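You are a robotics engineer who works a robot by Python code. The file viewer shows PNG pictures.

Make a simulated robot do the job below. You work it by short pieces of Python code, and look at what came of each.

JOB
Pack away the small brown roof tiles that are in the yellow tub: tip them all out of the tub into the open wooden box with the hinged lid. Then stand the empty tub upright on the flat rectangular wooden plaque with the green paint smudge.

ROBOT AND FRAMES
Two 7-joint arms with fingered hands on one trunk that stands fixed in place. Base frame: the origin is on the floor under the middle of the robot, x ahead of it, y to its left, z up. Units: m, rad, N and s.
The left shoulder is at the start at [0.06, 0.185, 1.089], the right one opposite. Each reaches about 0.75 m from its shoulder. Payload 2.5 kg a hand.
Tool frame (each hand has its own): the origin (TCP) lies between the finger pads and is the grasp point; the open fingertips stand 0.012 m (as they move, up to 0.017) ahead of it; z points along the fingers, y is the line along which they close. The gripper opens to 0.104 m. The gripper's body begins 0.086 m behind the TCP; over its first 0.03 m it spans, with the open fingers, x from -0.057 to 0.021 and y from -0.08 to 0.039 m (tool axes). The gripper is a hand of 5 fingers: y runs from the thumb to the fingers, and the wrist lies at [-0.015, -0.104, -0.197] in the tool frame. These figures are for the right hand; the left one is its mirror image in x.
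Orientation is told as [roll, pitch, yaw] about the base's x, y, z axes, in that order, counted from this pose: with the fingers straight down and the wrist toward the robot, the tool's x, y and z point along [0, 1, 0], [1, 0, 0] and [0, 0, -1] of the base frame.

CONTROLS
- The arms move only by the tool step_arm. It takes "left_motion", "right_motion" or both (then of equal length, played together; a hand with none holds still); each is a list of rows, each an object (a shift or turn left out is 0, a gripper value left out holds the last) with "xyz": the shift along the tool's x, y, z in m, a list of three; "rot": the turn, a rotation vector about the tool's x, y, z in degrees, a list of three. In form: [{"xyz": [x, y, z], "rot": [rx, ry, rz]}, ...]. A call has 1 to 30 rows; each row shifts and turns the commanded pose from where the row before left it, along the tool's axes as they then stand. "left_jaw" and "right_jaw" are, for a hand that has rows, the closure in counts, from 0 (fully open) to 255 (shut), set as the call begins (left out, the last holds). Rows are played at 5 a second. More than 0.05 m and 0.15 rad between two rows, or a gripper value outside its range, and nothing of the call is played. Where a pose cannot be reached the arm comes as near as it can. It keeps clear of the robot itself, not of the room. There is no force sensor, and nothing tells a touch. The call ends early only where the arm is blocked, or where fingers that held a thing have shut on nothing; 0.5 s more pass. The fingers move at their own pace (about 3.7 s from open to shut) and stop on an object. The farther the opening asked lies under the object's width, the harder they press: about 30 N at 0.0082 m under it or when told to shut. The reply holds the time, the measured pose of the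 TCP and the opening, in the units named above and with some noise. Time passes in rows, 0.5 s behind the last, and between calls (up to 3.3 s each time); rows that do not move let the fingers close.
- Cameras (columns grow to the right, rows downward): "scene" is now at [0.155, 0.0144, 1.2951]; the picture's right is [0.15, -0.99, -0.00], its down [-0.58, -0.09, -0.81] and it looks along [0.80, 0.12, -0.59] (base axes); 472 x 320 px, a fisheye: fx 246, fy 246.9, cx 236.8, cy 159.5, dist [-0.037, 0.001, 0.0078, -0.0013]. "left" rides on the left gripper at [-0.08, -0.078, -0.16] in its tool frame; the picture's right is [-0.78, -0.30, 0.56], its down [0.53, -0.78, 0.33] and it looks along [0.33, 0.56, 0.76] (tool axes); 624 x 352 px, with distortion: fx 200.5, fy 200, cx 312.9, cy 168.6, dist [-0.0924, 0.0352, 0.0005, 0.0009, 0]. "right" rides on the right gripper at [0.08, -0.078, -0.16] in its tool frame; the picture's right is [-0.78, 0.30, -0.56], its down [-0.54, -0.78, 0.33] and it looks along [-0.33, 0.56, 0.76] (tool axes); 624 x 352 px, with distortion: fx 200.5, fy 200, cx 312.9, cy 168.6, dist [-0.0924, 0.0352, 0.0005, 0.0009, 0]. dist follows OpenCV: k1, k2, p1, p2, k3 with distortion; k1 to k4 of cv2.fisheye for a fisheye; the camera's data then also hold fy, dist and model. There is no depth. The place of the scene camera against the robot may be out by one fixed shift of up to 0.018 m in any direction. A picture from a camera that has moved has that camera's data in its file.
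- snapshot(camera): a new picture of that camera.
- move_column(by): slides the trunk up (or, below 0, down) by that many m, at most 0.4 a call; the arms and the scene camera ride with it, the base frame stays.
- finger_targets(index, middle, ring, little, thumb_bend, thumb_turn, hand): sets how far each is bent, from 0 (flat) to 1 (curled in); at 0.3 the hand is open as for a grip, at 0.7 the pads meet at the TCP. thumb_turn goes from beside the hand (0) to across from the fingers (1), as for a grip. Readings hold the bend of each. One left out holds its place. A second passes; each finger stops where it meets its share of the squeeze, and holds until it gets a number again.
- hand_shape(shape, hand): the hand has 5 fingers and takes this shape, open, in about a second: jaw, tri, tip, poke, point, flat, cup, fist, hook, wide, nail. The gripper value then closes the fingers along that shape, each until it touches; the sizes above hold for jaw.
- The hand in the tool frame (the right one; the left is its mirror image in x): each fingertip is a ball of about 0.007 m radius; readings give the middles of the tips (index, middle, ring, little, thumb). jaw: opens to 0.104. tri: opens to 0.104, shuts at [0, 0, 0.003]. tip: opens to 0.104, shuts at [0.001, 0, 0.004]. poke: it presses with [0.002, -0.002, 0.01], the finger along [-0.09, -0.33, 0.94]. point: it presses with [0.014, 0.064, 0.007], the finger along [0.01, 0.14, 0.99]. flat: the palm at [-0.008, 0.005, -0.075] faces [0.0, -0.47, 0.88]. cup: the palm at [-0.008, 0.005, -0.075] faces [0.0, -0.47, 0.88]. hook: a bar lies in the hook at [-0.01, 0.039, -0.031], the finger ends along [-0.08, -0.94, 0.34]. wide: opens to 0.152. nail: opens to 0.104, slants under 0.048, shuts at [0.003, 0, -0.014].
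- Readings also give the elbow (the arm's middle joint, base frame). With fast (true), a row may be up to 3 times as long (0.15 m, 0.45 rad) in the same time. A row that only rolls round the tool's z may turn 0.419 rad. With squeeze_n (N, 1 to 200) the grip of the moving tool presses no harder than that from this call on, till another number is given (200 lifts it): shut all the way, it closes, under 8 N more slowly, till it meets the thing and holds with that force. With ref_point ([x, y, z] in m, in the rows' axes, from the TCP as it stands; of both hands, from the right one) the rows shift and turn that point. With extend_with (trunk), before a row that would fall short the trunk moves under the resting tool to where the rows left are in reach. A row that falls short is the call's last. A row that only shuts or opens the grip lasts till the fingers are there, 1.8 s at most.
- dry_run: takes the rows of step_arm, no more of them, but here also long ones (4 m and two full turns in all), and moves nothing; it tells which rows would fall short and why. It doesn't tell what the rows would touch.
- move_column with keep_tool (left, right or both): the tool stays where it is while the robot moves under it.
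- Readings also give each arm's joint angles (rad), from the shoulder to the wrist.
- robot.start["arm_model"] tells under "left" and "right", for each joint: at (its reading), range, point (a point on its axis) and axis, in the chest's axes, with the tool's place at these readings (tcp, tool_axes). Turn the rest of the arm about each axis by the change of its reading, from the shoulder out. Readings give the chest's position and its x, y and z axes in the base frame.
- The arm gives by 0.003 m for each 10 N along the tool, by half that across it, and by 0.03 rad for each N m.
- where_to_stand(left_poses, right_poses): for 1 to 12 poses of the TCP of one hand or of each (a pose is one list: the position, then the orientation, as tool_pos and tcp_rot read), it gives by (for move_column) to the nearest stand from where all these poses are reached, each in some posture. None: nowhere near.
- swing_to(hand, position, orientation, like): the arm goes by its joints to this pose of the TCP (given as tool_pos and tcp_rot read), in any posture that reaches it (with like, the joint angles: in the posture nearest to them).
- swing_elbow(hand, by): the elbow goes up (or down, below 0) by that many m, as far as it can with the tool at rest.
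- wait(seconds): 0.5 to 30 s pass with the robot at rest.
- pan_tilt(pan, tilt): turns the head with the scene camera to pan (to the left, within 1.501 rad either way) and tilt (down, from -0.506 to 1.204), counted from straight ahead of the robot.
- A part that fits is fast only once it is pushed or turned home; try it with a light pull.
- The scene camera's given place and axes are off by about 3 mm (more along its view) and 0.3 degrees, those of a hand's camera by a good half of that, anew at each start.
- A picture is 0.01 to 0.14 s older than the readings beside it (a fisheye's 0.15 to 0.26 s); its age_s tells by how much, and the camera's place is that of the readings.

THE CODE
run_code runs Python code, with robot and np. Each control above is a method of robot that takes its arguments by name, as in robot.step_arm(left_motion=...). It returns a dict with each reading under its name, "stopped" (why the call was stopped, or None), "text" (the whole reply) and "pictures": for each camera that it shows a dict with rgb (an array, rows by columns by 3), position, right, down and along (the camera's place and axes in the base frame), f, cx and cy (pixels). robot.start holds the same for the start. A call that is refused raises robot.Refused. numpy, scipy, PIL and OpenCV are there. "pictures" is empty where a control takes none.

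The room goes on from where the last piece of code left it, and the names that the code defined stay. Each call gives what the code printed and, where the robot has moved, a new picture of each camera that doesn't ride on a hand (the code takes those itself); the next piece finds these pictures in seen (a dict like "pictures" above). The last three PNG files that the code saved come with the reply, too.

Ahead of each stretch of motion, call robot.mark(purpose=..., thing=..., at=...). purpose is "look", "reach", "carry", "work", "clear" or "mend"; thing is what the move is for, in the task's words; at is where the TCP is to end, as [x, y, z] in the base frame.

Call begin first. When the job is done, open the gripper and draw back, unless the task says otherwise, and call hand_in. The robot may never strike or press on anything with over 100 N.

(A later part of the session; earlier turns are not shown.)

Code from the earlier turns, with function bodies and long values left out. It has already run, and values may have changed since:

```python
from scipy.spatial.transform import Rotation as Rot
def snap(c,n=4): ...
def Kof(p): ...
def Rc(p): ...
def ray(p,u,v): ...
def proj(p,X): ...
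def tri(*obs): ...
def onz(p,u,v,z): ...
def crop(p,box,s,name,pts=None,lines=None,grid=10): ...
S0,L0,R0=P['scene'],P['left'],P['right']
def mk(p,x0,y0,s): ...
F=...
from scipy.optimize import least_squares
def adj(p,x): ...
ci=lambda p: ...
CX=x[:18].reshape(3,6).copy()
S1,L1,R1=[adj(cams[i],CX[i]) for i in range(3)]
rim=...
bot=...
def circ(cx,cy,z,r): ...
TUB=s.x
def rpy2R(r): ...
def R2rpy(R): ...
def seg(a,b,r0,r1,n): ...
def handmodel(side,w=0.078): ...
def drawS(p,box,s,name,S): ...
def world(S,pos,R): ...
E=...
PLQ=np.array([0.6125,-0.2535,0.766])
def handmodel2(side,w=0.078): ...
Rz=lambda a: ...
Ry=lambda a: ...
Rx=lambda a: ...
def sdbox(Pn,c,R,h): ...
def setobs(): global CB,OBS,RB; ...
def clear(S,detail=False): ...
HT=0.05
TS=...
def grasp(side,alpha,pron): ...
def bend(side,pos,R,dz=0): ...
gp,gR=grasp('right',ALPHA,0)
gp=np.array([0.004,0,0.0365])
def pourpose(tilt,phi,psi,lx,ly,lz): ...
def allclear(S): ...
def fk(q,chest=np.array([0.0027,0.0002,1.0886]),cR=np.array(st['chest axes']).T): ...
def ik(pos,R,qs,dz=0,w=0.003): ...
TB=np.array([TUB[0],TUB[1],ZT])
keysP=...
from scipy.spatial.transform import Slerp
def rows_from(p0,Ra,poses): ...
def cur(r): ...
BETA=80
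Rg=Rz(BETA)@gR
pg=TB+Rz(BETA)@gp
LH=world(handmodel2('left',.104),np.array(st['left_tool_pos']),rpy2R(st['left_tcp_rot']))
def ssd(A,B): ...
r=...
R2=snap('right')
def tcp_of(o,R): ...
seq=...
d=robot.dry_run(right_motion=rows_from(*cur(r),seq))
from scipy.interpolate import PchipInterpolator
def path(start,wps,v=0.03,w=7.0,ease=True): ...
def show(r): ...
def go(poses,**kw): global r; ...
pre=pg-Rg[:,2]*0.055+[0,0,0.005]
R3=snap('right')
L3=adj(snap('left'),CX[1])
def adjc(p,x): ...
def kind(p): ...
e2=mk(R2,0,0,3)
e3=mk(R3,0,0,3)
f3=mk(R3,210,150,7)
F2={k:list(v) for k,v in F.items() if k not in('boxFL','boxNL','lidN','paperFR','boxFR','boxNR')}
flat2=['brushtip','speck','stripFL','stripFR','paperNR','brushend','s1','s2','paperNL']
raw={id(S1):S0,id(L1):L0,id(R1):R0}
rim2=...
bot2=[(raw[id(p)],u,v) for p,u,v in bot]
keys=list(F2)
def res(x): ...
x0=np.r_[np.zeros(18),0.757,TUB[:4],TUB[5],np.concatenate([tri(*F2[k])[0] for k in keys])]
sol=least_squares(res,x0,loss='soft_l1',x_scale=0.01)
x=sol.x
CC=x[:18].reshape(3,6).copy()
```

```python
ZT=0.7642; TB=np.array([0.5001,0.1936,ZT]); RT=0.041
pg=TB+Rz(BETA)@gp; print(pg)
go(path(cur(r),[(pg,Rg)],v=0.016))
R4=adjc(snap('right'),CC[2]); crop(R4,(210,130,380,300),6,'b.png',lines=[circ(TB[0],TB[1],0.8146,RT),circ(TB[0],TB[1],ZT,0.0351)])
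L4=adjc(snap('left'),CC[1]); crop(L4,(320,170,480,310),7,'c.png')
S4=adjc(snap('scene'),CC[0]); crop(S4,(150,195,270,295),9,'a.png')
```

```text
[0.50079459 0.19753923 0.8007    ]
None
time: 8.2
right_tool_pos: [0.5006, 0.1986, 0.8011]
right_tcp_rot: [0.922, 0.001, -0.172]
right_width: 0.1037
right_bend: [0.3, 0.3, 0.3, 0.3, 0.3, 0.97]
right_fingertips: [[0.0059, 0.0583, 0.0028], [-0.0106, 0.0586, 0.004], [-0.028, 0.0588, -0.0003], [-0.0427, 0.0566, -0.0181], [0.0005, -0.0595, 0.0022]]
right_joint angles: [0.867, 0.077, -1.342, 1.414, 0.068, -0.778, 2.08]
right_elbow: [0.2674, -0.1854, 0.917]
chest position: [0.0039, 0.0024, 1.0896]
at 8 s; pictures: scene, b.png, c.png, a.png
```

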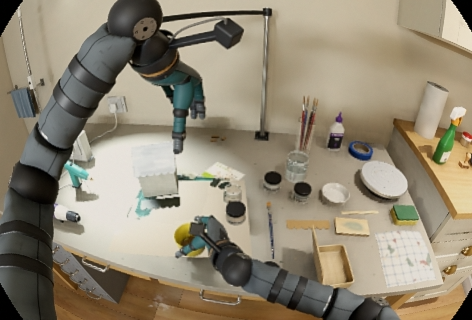

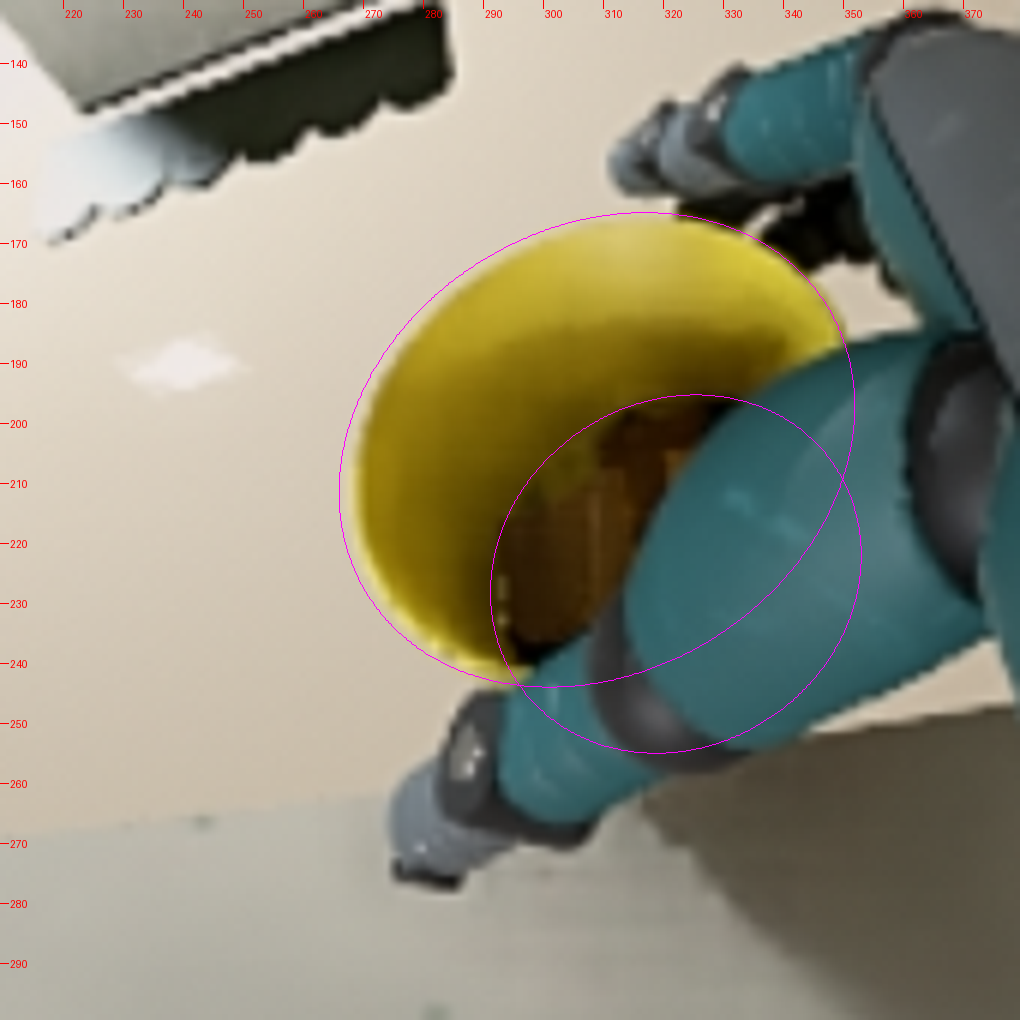

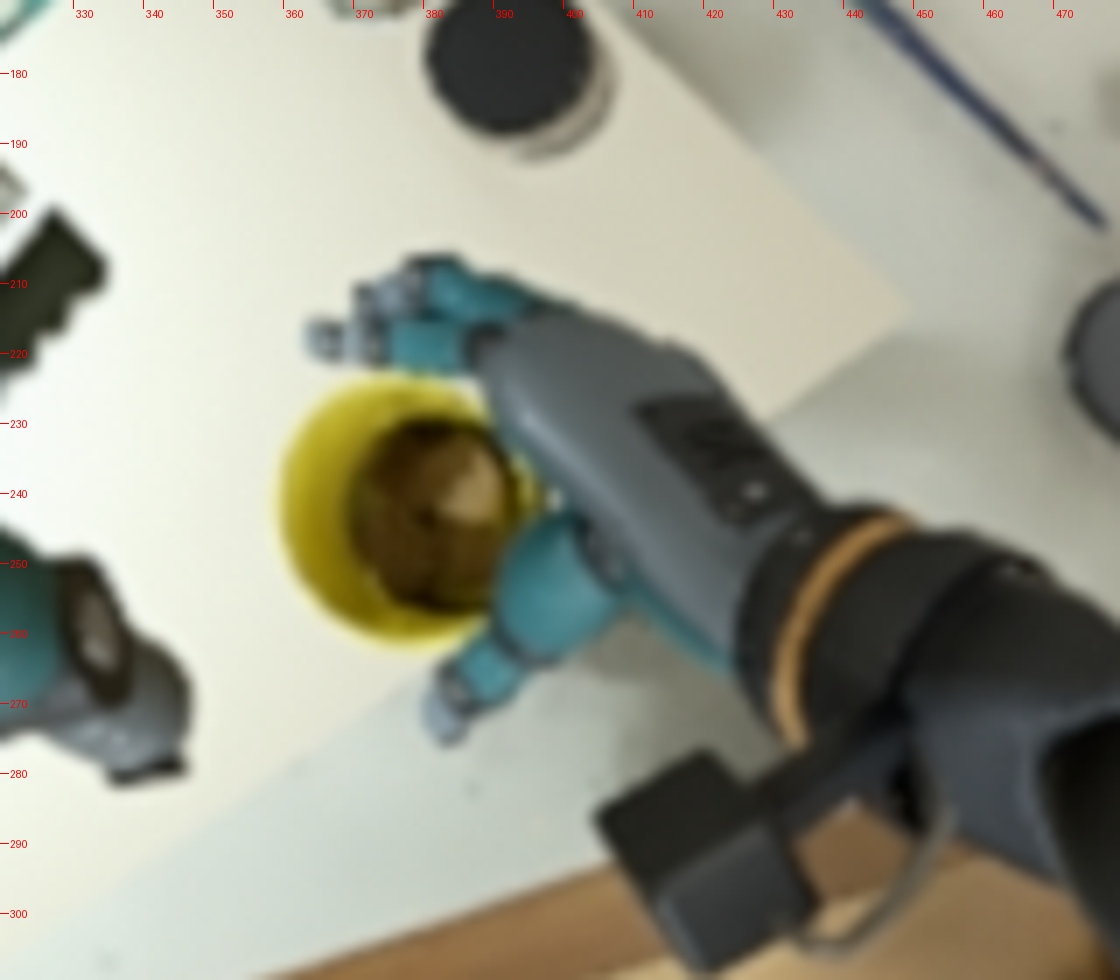

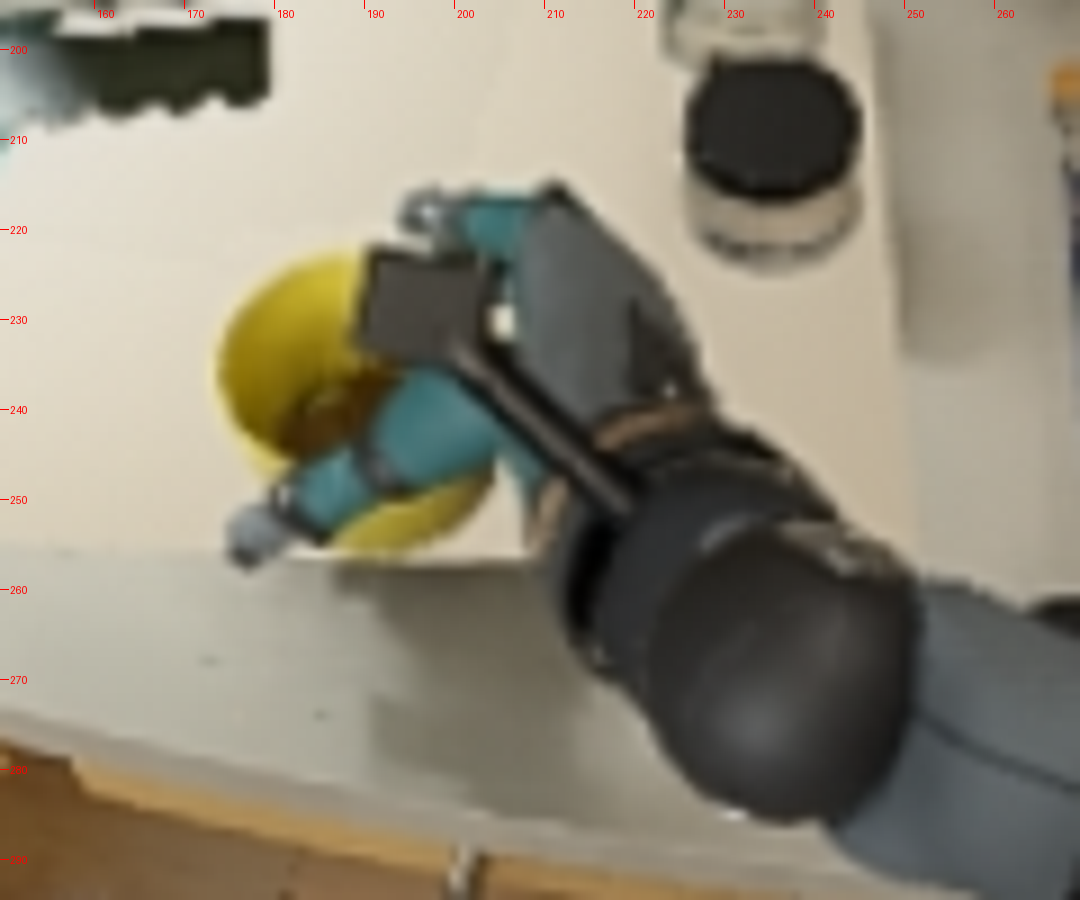

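```python
Z={'xyz':[0,0,0],'rot':[0,0,0]}
r=robot.step_arm(right_motion=[Z,Z],right_jaw=100,squeeze_n=14); show(r)
R5=adjc(snap('right'),CC[2]); crop(R5,(210,130,380,300),6,'b.png',lines=[circ(TB[0],TB[1],0.8146,RT),circ(TB[0],TB[1],ZT,0.0351)])
L5=adjc(snap('left'),CC[1]); crop(L5,(320,170,480,310),7,'c.png')
S5=adjc(snap('scene'),CC[0]); crop(S5,(150,195,270,295),9,'a.png')
```

```text
None
time: 9.5
right_tool_pos: [0.4997, 0.198, 0.8007]
right_tcp_rot: [0.92, 0.001, -0.174]
right_width: 0.0747
right_bend: [0.41, 0.42, 0.43, 0.45, 0.42, 0.99]
right_fingertips: [[0.0065, 0.0448, 0.0039], [-0.0116, 0.0444, 0.004], [-0.0275, 0.0419, 0.0003], [-0.0423, 0.0404, -0.0123], [0.0005, -0.0428, 0.0024]]
right_joint angles: [0.867, 0.079, -1.342, 1.415, 0.068, -0.78, 2.082]
right_elbow: [0.2691, -0.1856, 0.9174]
chest position: [0.0039, 0.0023, 1.0896]
at 10 s; pictures: scene, b.png, c.png, a.png
```

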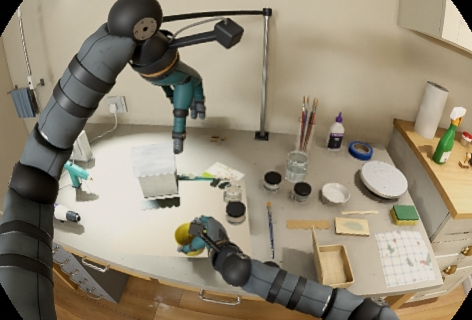

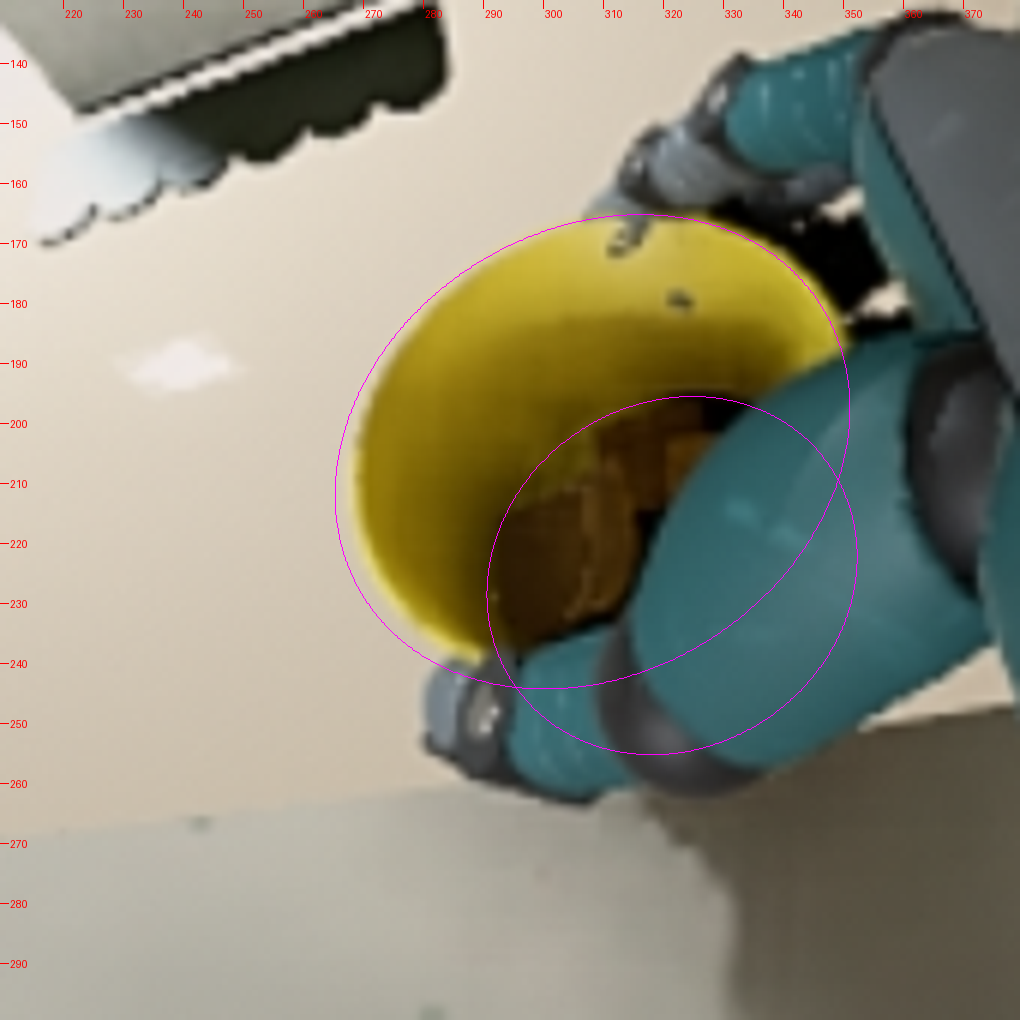

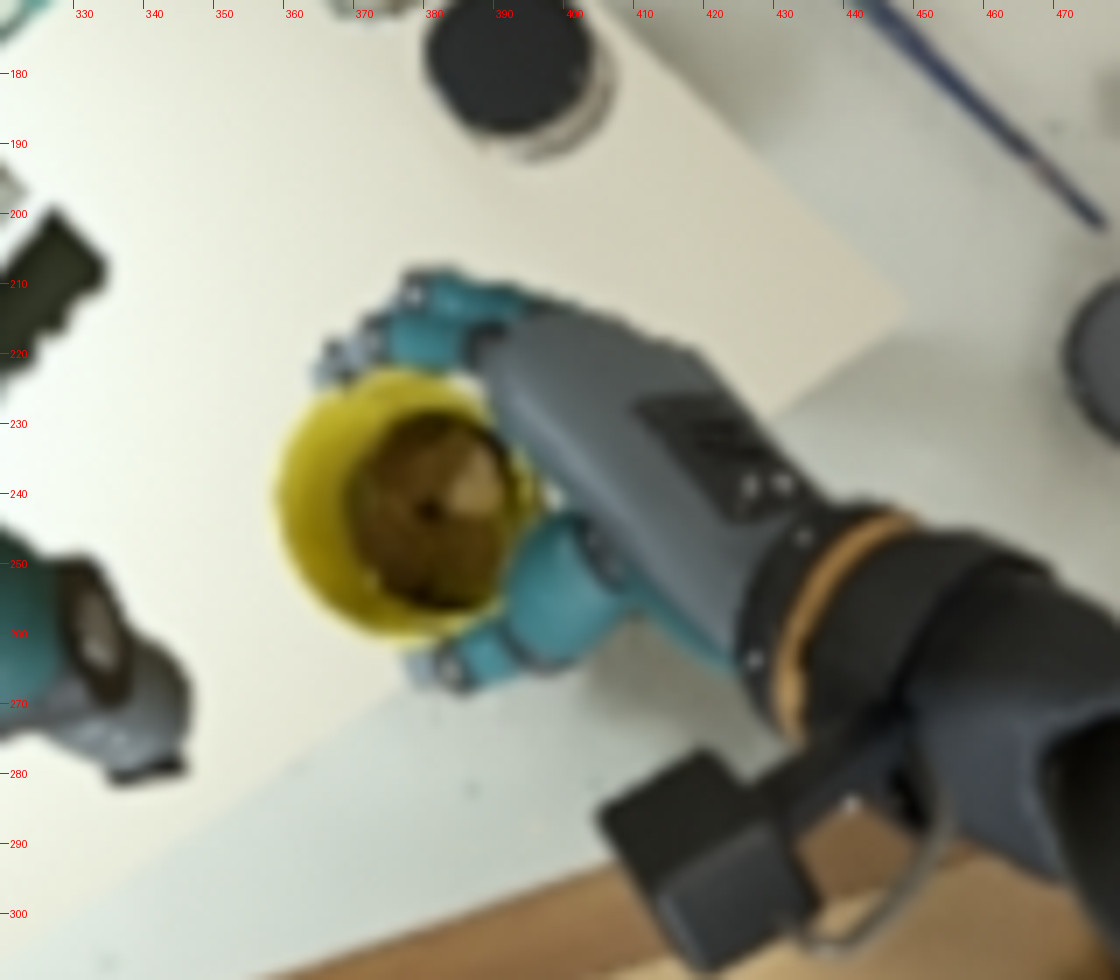

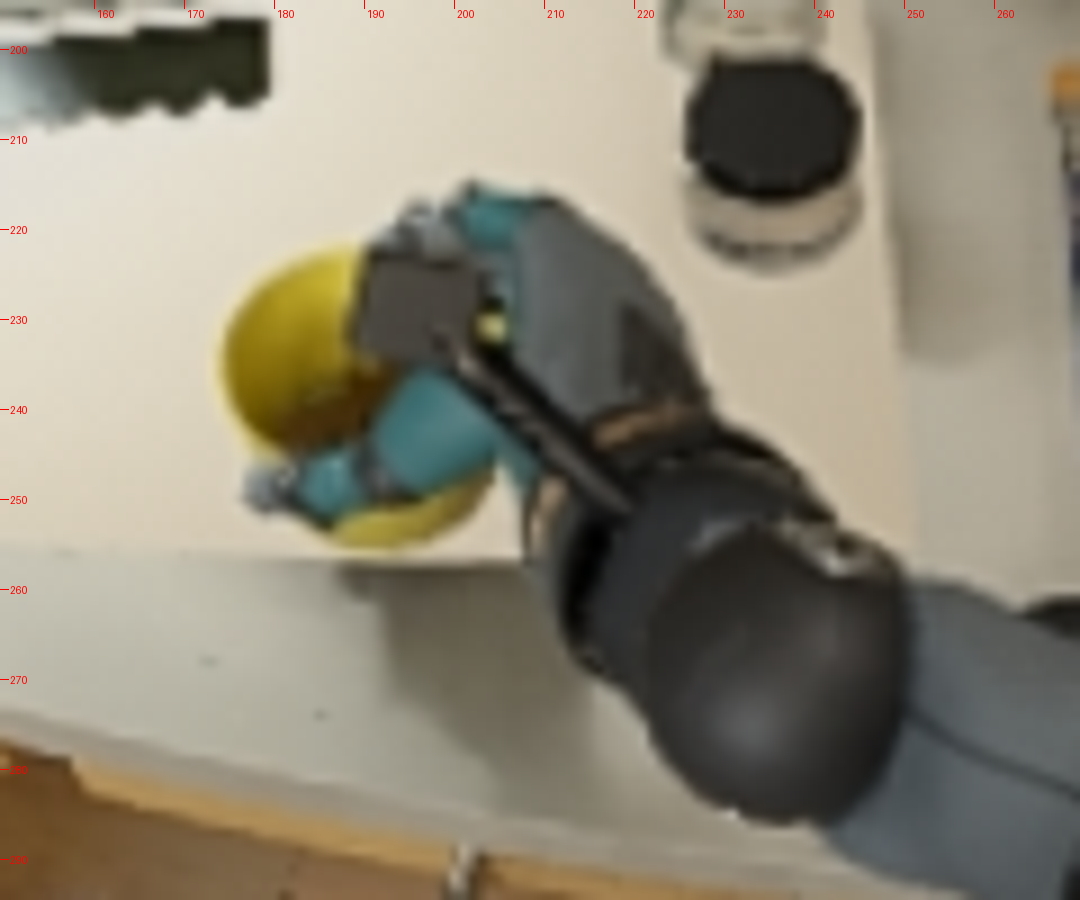

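```python
S1c,L1c,R1c=adjc(S0,CC[0]),adjc(L0,CC[1]),adjc(R0,CC[2]); new={id(S1):S1c,id(L1):L1c,id(R1):R1c}
E2={k:[(new[id(p)],u,v) for p,u,v in pts] for k,pts in E.items()}
def fitbox(E):
    def res(x):
        cx,cy,yaw,L,W,z=x; r=[]
        ex=np.array([np.cos(yaw),np.sin(yaw),0]);ey=np.array([-np.sin(yaw),np.cos(yaw),0])
        for k,pts in E.items():
            for q in pts:
                d=onz(*q,z)-[cx,cy,z]
                r.append({'far':d@ex-L/2,'near':d@ex+L/2,'left':d@ey-W/2,'right':d@ey+W/2}[k]*1000)
        return r
    s=least_squares(res,[0.46,-0.17,0.14,0.12,0.08,0.787]); print(s.x.round(4),np.round(s.fun,1)); return s.x
BOX=fitbox(E2); ZT=0.7635; setobs()
a=mk(S1c,300,205,13);c=mk(R1c,200,135,13);b=mk(L1c,340,40,6)
print('edge',[onz(*q,ZT).round(3) for q in (a(100,1178),a(1000,1150),c(10,945),c(400,1125),b(1700,1118),b(1200,1250))])
print('lid',(np.array([0.5152,-0.0955,0.8844])-CB)@RB)
pc,Rcur=cur(r); PGRIP=(pc,Rcur)
gR=Rz(BETA).T@Rcur; gp=Rz(BETA).T@(pc-np.array([0.5012,0.1934,ZT])); print(gp)
ALL=np.r_[world(handmodel2('right',.075),gp,gR),TS]
def tub_of(p,R): Rt=R@gR.T; return p-Rt@gp,Rt
def check(poses):
    for p,R in poses:
        o,Rt=tub_of(p,R); S=world(ALL,o,Rt)
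        print(p.round(3),'tilt',round(np.degrees(np.arccos(min(1,Rt[2,2])))),clear(S,True),'left hand',round(ssd(S,LH),3))
wps=[tcp_of(np.array([0.501,0.191,ZT+0.025]),Rz(80)),tcp_of(np.array([0.498,0.14,ZT+0.09]),Rz(84)),tcp_of(np.array([0.5,0.01,0.915]),Rz(97)),tcp_of(np.array([0.515,-0.11,0.92]),Rz(108)),
     tcp_of(*pourpose(15,35,150,0.022,-0.025,0.14)),tcp_of(*pourpose(40,35,162,0.025,-0.014,0.075))]
poses=path(cur(r),wps,v=0.025,w=6); print(len(poses)); check(poses)
```

```text
[ 0.4655 -0.1726  0.143   0.1161  0.0794  0.7943] [-0.3 -0.3  0.4  0.7 -0.1 -0.4 -1.1 -0.3  0.2 -0.4  0.6  0.9  1.  -0.6 -0.7  0.3 -0.2  0.2]
edge [array([ 0.391, -0.109,  0.764]), array([ 0.39 , -0.295,  0.764]), array([ 0.384, -0.12 ,  0.764]), array([ 0.387, -0.2  ,  0.764]), array([ 0.391, -0.138,  0.764]), array([ 0.389, -0.046,  0.764])]
lid [0.06023098 0.06924086 0.09006279]
[0.00426964 0.00227599 0.0372    ]
25
[0.5   0.197 0.813] tilt 0 ('table', 0.0118) left hand 0.105
[0.499 0.192 0.836] tilt 0 ('table', 0.0348) left hand 0.085
[0.498 0.179 0.858] tilt 0 ('table', 0.0562) left hand 0.073
[0.497 0.161 0.877] tilt 0 ('table', 0.0754) left hand 0.07
[0.496 0.142 0.893] tilt 0 ('table', 0.0911) left hand 0.078
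[0.496 0.122 0.907] tilt 0 ('table', 0.1053) left hand 0.092
[0.496 0.101 0.921] tilt 0 ('lid', 0.0934) left hand 0.112
[0.496 0.078 0.933] tilt 0 ('lid', 0.083) left hand 0.135
[0.497 0.054 0.943] tilt 0 ('lid', 0.0757) left hand 0.152
[0.497 0.03  0.95 ] tilt 0 ('lid', 0.0719) left hand 0.162
[0.497 0.006 0.953] tilt 0 ('lid', 0.065) left hand 0.174
[ 0.499 -0.018  0.954] tilt 0 ('lid', 0.0463) left hand 0.187
[ 0.502 -0.043  0.956] tilt 0 ('lid', 0.0342) left hand 0.203
[ 0.506 -0.068  0.957] tilt 0 ('lid', 0.0322) left hand 0.221
[ 0.51  -0.092  0.957] tilt 0 ('lid', 0.0328) left hand 0.239
[ 0.513 -0.118  0.957] tilt 1 ('lid', 0.0315) left hand 0.26
[ 0.517 -0.148  0.953] tilt 5 ('lid', 0.0353) left hand 0.287
[ 0.522 -0.178  0.946] tilt 9 ('lid', 0.0574) left hand 0.316
[ 0.525 -0.201  0.938] tilt 12 ('lid', 0.0771) left hand 0.339
[ 0.527 -0.208  0.93 ] tilt 16 ('lid', 0.0823) left hand 0.345
[ 0.527 -0.208  0.922] tilt 21 ('lid', 0.0805) left hand 0.345
[ 0.527 -0.206  0.912] tilt 27 ('right', 0.0698) left hand 0.344
[ 0.528 -0.202  0.901] tilt 32 ('far', 0.0582) left hand 0.343
[ 0.528 -0.194  0.889] tilt 37 ('far', 0.0459) left hand 0.338
[ 0.528 -0.188  0.883] tilt 40 ('far', 0.0397) left hand 0.335
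at 10 s; pictures: none, as the robot has not moved
```

```python
d=robot.dry_run(right_motion=rows_from(*cur(r),poses)); print(d['text'])
assert d['text'].startswith('every row')
robot.mark(purpose='carry',thing='yellow tub',at=[float(v) for v in poses[-1][0]])
go(poses)
def boxlines():
    L,W=BOX[3],BOX[4]; rect=CB+np.array([[L/2,W/2,0],[L/2,-W/2,0],[-L/2,-W/2,0],[-L/2,W/2,0],[L/2,W/2,0]])@RB.T
    cc,RL,h=OBS['lid']; lid=cc+np.array([[h[0],0,-h[2]],[h[0],0,h[2]],[-h[0],0,h[2]],[-h[0],0,-h[2]]])@RL.T
    dens=lambda Q:np.concatenate([np.linspace(u,v,10) for u,v in zip(Q,Q[1:])])
    return [dens(rect),dens(lid)]
def tublines():
    o,Rt=tub_of(*cur(r)); return [circ(0,0,HT,RT)[::10]@Rt.T+o,circ(0,0,0,0.035)[::10]@Rt.T+o]
R6raw=snap('right');R6=adjc(R6raw,CC[2]); crop(R6,(0,0,624,352),3,'b.png',grid=50,lines=boxlines()+tublines())
L6=adjc(snap('left'),CC[1]); crop(L6,(420,0,624,260),5,'c.png')
S6=adjc(snap('scene'),CC[0]); crop(S6,(280,170,440,310),7,'a.png',lines=boxlines()+tublines())
```

```text
every row is in reach
right fingertips at the last pose, as now bent (base frame): [[0.548, -0.153, 0.896], [0.562, -0.161, 0.891], [0.575, -0.173, 0.888], [0.586, -0.186, 0.895], [0.503, -0.219, 0.863]]
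None
time: 15.7
right_tool_pos: [0.5276, -0.1905, 0.8807]
right_tcp_rot: [0.329, -0.38, 0.907]
right_width: 0.0711
right_bend: [0.42, 0.42, 0.44, 0.46, 0.43, 0.99]
right_fingertips: [[0.006, 0.0431, 0.005], [-0.0111, 0.043, 0.0036], [-0.0275, 0.0419, 0.0003], [-0.0423, 0.0404, -0.0123], [0.0005, -0.0428, 0.0024]]
right_joint angles: [1.054, 0.869, -0.927, 1.114, 2.173, -1.169, -0.925]
right_elbow: [0.2253, -0.3817, 1.0054]
chest position: [0.0042, -0.0012, 1.0889]
at 16 s; pictures: scene, b.png, c.png, a.png
```

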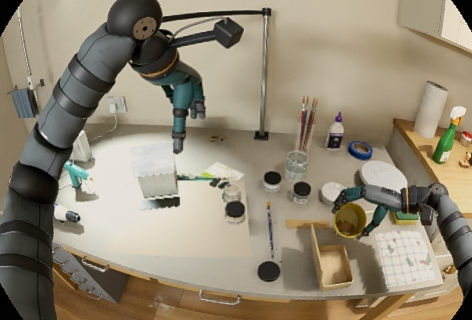

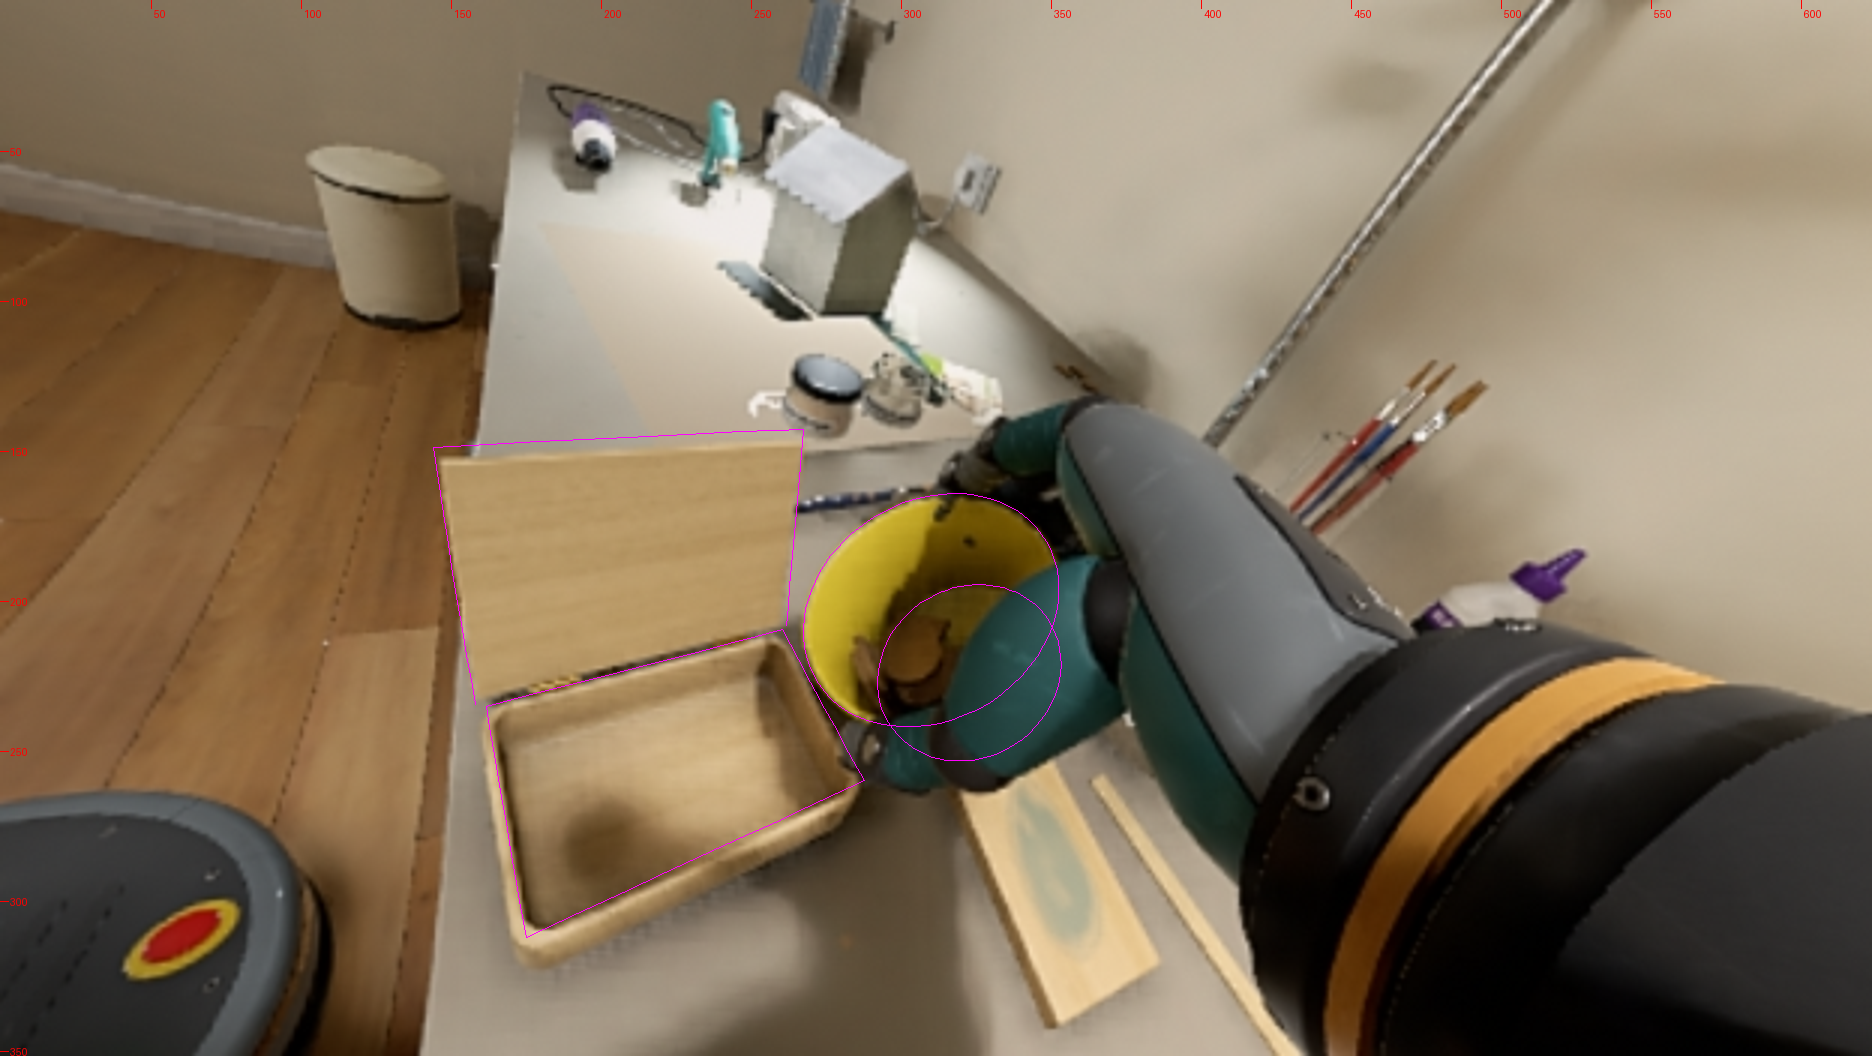

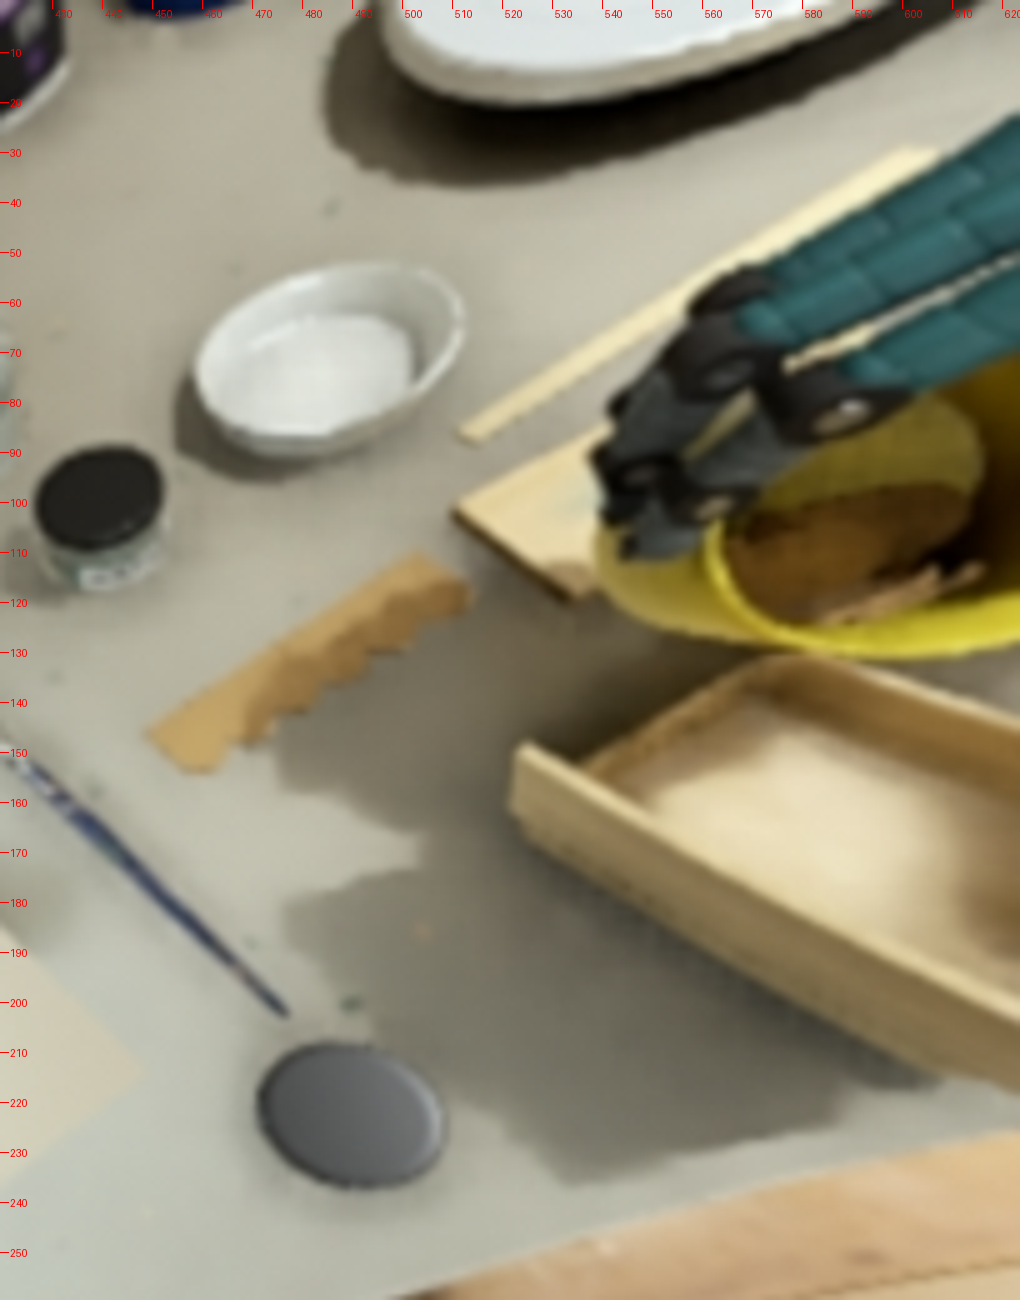

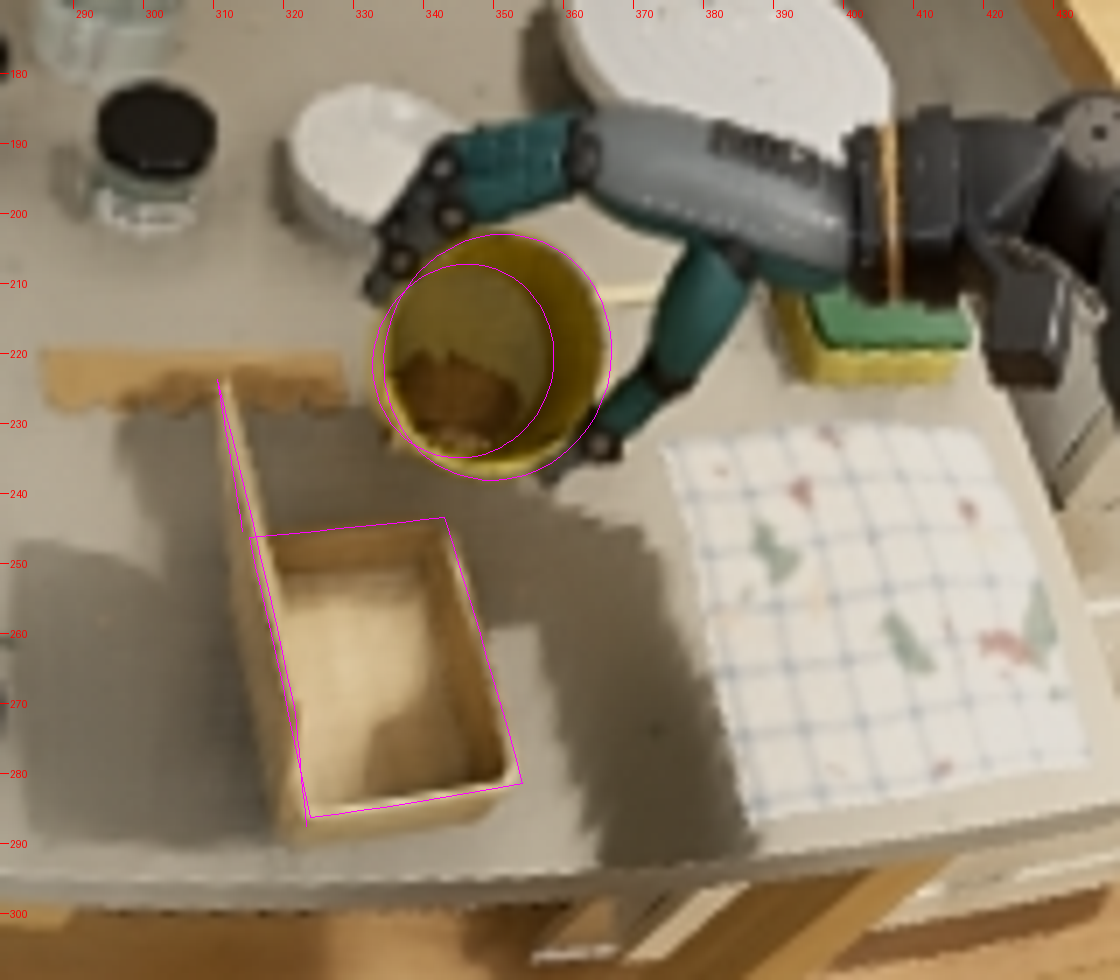

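```python
e6=mk(R6,0,0,3)
E3={k:list(v) for k,v in E2.items()}
E3['right']+=[e6(600,912),e6(800,818)]*2;E3['near']+=[e6(494,780),e6(513,890)]*2;E3['left']+=[e6(560,692),e6(720,648)]*2;E3['far']+=[e6(815,695)]*2
BOX=fitbox(E3)
pl=[tri(a(868,185),c(1277,418),b(1477,138),e6(1160,960)),tri(a(903,383),c(1182,600),e6(1057,1022))]; print(pl)
print('lid',tri(a(160,255),c(388,95),b(1116,655),e6(802,441)),tri(c(85,695),e6(440,457)))
print('stick',tri(a(535,98),c(1062,170),b(1040,283),e6(1098,778)))
zp=np.mean([q[0][2] for q in pl])
cs=np.array([[onz(*q,zp) for q in (c(932,163),c(1277,418),c(1182,600),c(815,335))],[onz(*q,zp) for q in (a(453,155),a(868,185),a(903,383),a(468,355))]]); print(cs.mean(0).round(4),cs.mean((0,1)))
ZT=0.762; setobs()
print('edge',onz(*e6(420,1050),ZT),onz(*e6(452,750),ZT))
print(max(r['right_joint angles']))
K=np.array([(40,35,162,0.025,-0.014,0.075),(55,35,169,0.027,-0.006,0.042),(70,35,174,.027,-.002,.022),(90,35,177,.022,-.001,.014),(110,35,178,.016,-.002,.013),(125,35,179,.008,-.003,.014),(138,33,179,.004,-.004,.018)])
fK=PchipInterpolator(K[:,0],K)
for t in (45,55,65,75,90,100,110,118,125,132,138):
    o,Rt=pourpose(*fK(t)); print(t,allclear(world(ALL,o,Rt)))
```

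```text
[ 0.4657 -0.1734  0.1457  0.117   0.0805  0.7925] [ 0.4  0.3  0.8  1.  -0.4 -0.8 -0.6 -0.6 -0.9  0.1  1.   0.6  0.7  1.  -0.5 -0.7 -0.5 -0.7  2.2  0.5  0.1  1.  -0.9 -0.9 -0.9 -0.9 -0.2  0.5 -0.5  0.4 -0.5  0.4]
[(array([ 0.636 , -0.3075,  0.7723]), [0.0018, 0.0006, 0.0006, 0.0017]), (array([ 0.5778, -0.3044,  0.7704]), [0.0017, 0.0007, 0.0015])]
lid (array([ 0.5154, -0.0959,  0.8826]), [0.0006, 0.0005, 0.0006, 0.0011]) (array([ 0.397 , -0.111 ,  0.8831]), [0.0008, 0.0008])
stick (array([ 0.6714, -0.2288,  0.762 ]), [0.0011, 0.0012, 0.0007, 0.0013])
[[ 0.6441 -0.1995  0.7714]
 [ 0.6382 -0.308   0.7714]
 [ 0.5779 -0.3038  0.7714]
 [ 0.5851 -0.1954  0.7714]] [ 0.61132102 -0.25165689  0.77135   ]
edge [ 0.38861392 -0.22880095  0.762     ] [ 0.38884631 -0.13767317  0.762     ]
2.173
45 {'table': 61, 'far': 31, 'near': 100, 'left': 56, 'right': 33, 'lid': 42}
55 {'table': 48, 'far': 20, 'near': 92, 'left': 44, 'right': 24, 'lid': 30}
65 {'table': 41, 'far': 17, 'near': 87, 'left': 33, 'right': 22, 'lid': 21}
75 {'table': 42, 'far': 16, 'near': 83, 'left': 29, 'right': 17, 'lid': 17}
90 {'table': 44, 'far': 19, 'near': 69, 'left': 26, 'right': 16, 'lid': 14}
100 {'table': 43, 'far': 24, 'near': 59, 'left': 26, 'right': 17, 'lid': 14}
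110 {'table': 43, 'far': 30, 'near': 48, 'left': 25, 'right': 19, 'lid': 14}
118 {'table': 39, 'far': 36, 'near': 40, 'left': 26, 'right': 21, 'lid': 14}
125 {'table': 34, 'far': 42, 'near': 33, 'left': 26, 'right': 22, 'lid': 14}
132 {'table': 31, 'far': 48, 'near': 28, 'left': 27, 'right': 24, 'lid': 14}
138 {'table': 27, 'far': 53, 'near': 26, 'left': 29, 'right': 25, 'lid': 13}
at 16 s; pictures: none, as the robot has not moved
```

```python
ts=[43,48,53,58,63,68,73,78,82,86,89,92,95,98,101,104,107,110,113,115]
poses=[tcp_of(*pourpose(*fK(t))) for t in ts]
d=robot.dry_run(right_motion=rows_from(*cur(r),poses+[tcp_of(*pourpose(*fK(t))) for t in (120,126,132,138)])); print(d['text'])
assert d['text'].startswith('every row')
robot.mark(purpose='work',thing='roof tiles from the yellow tub into the wooden box',at=[float(v) for v in poses[-1][0]])
go(poses)
def look():
    global R7,L7,S7
    R7=adjc(snap('right'),CC[2]); crop(R7,(150,70,450,330),5,'b.png',grid=50)
    L7=adjc(snap('left'),CC[1]); crop(L7,(460,40,624,250),5,'c.png')
    S7=adjc(snap('scene'),CC[0]); crop(S7,(280,190,440,320),8,'a.png')
look()
```

```text
every row is in reach
right fingertips at the last pose, as now bent (base frame): [[0.433, -0.14, 0.854], [0.436, -0.145, 0.87], [0.437, -0.153, 0.885], [0.43, -0.165, 0.898], [0.477, -0.209, 0.828]]
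None
time: 20.2
right_tool_pos: [0.4771, -0.1727, 0.8434]
right_tcp_rot: [-1.176, -0.542, 1.974]
right_width: 0.071
right_bend: [0.42, 0.42, 0.44, 0.46, 0.43, 0.99]
right_fingertips: [[0.006, 0.0431, 0.005], [-0.0111, 0.043, 0.0036], [-0.0271, 0.0424, -0.0003], [-0.0423, 0.0404, -0.0123], [0.0007, -0.0444, 0.0039]]
right_joint angles: [0.15, 0.744, -0.166, 1.468, 2.4, -1.096, -2.555]
right_elbow: [0.1111, -0.3651, 0.8911]
chest position: [0.004, -0.001, 1.0887]
at 20 s; pictures: scene, b.png, c.png, a.png
```

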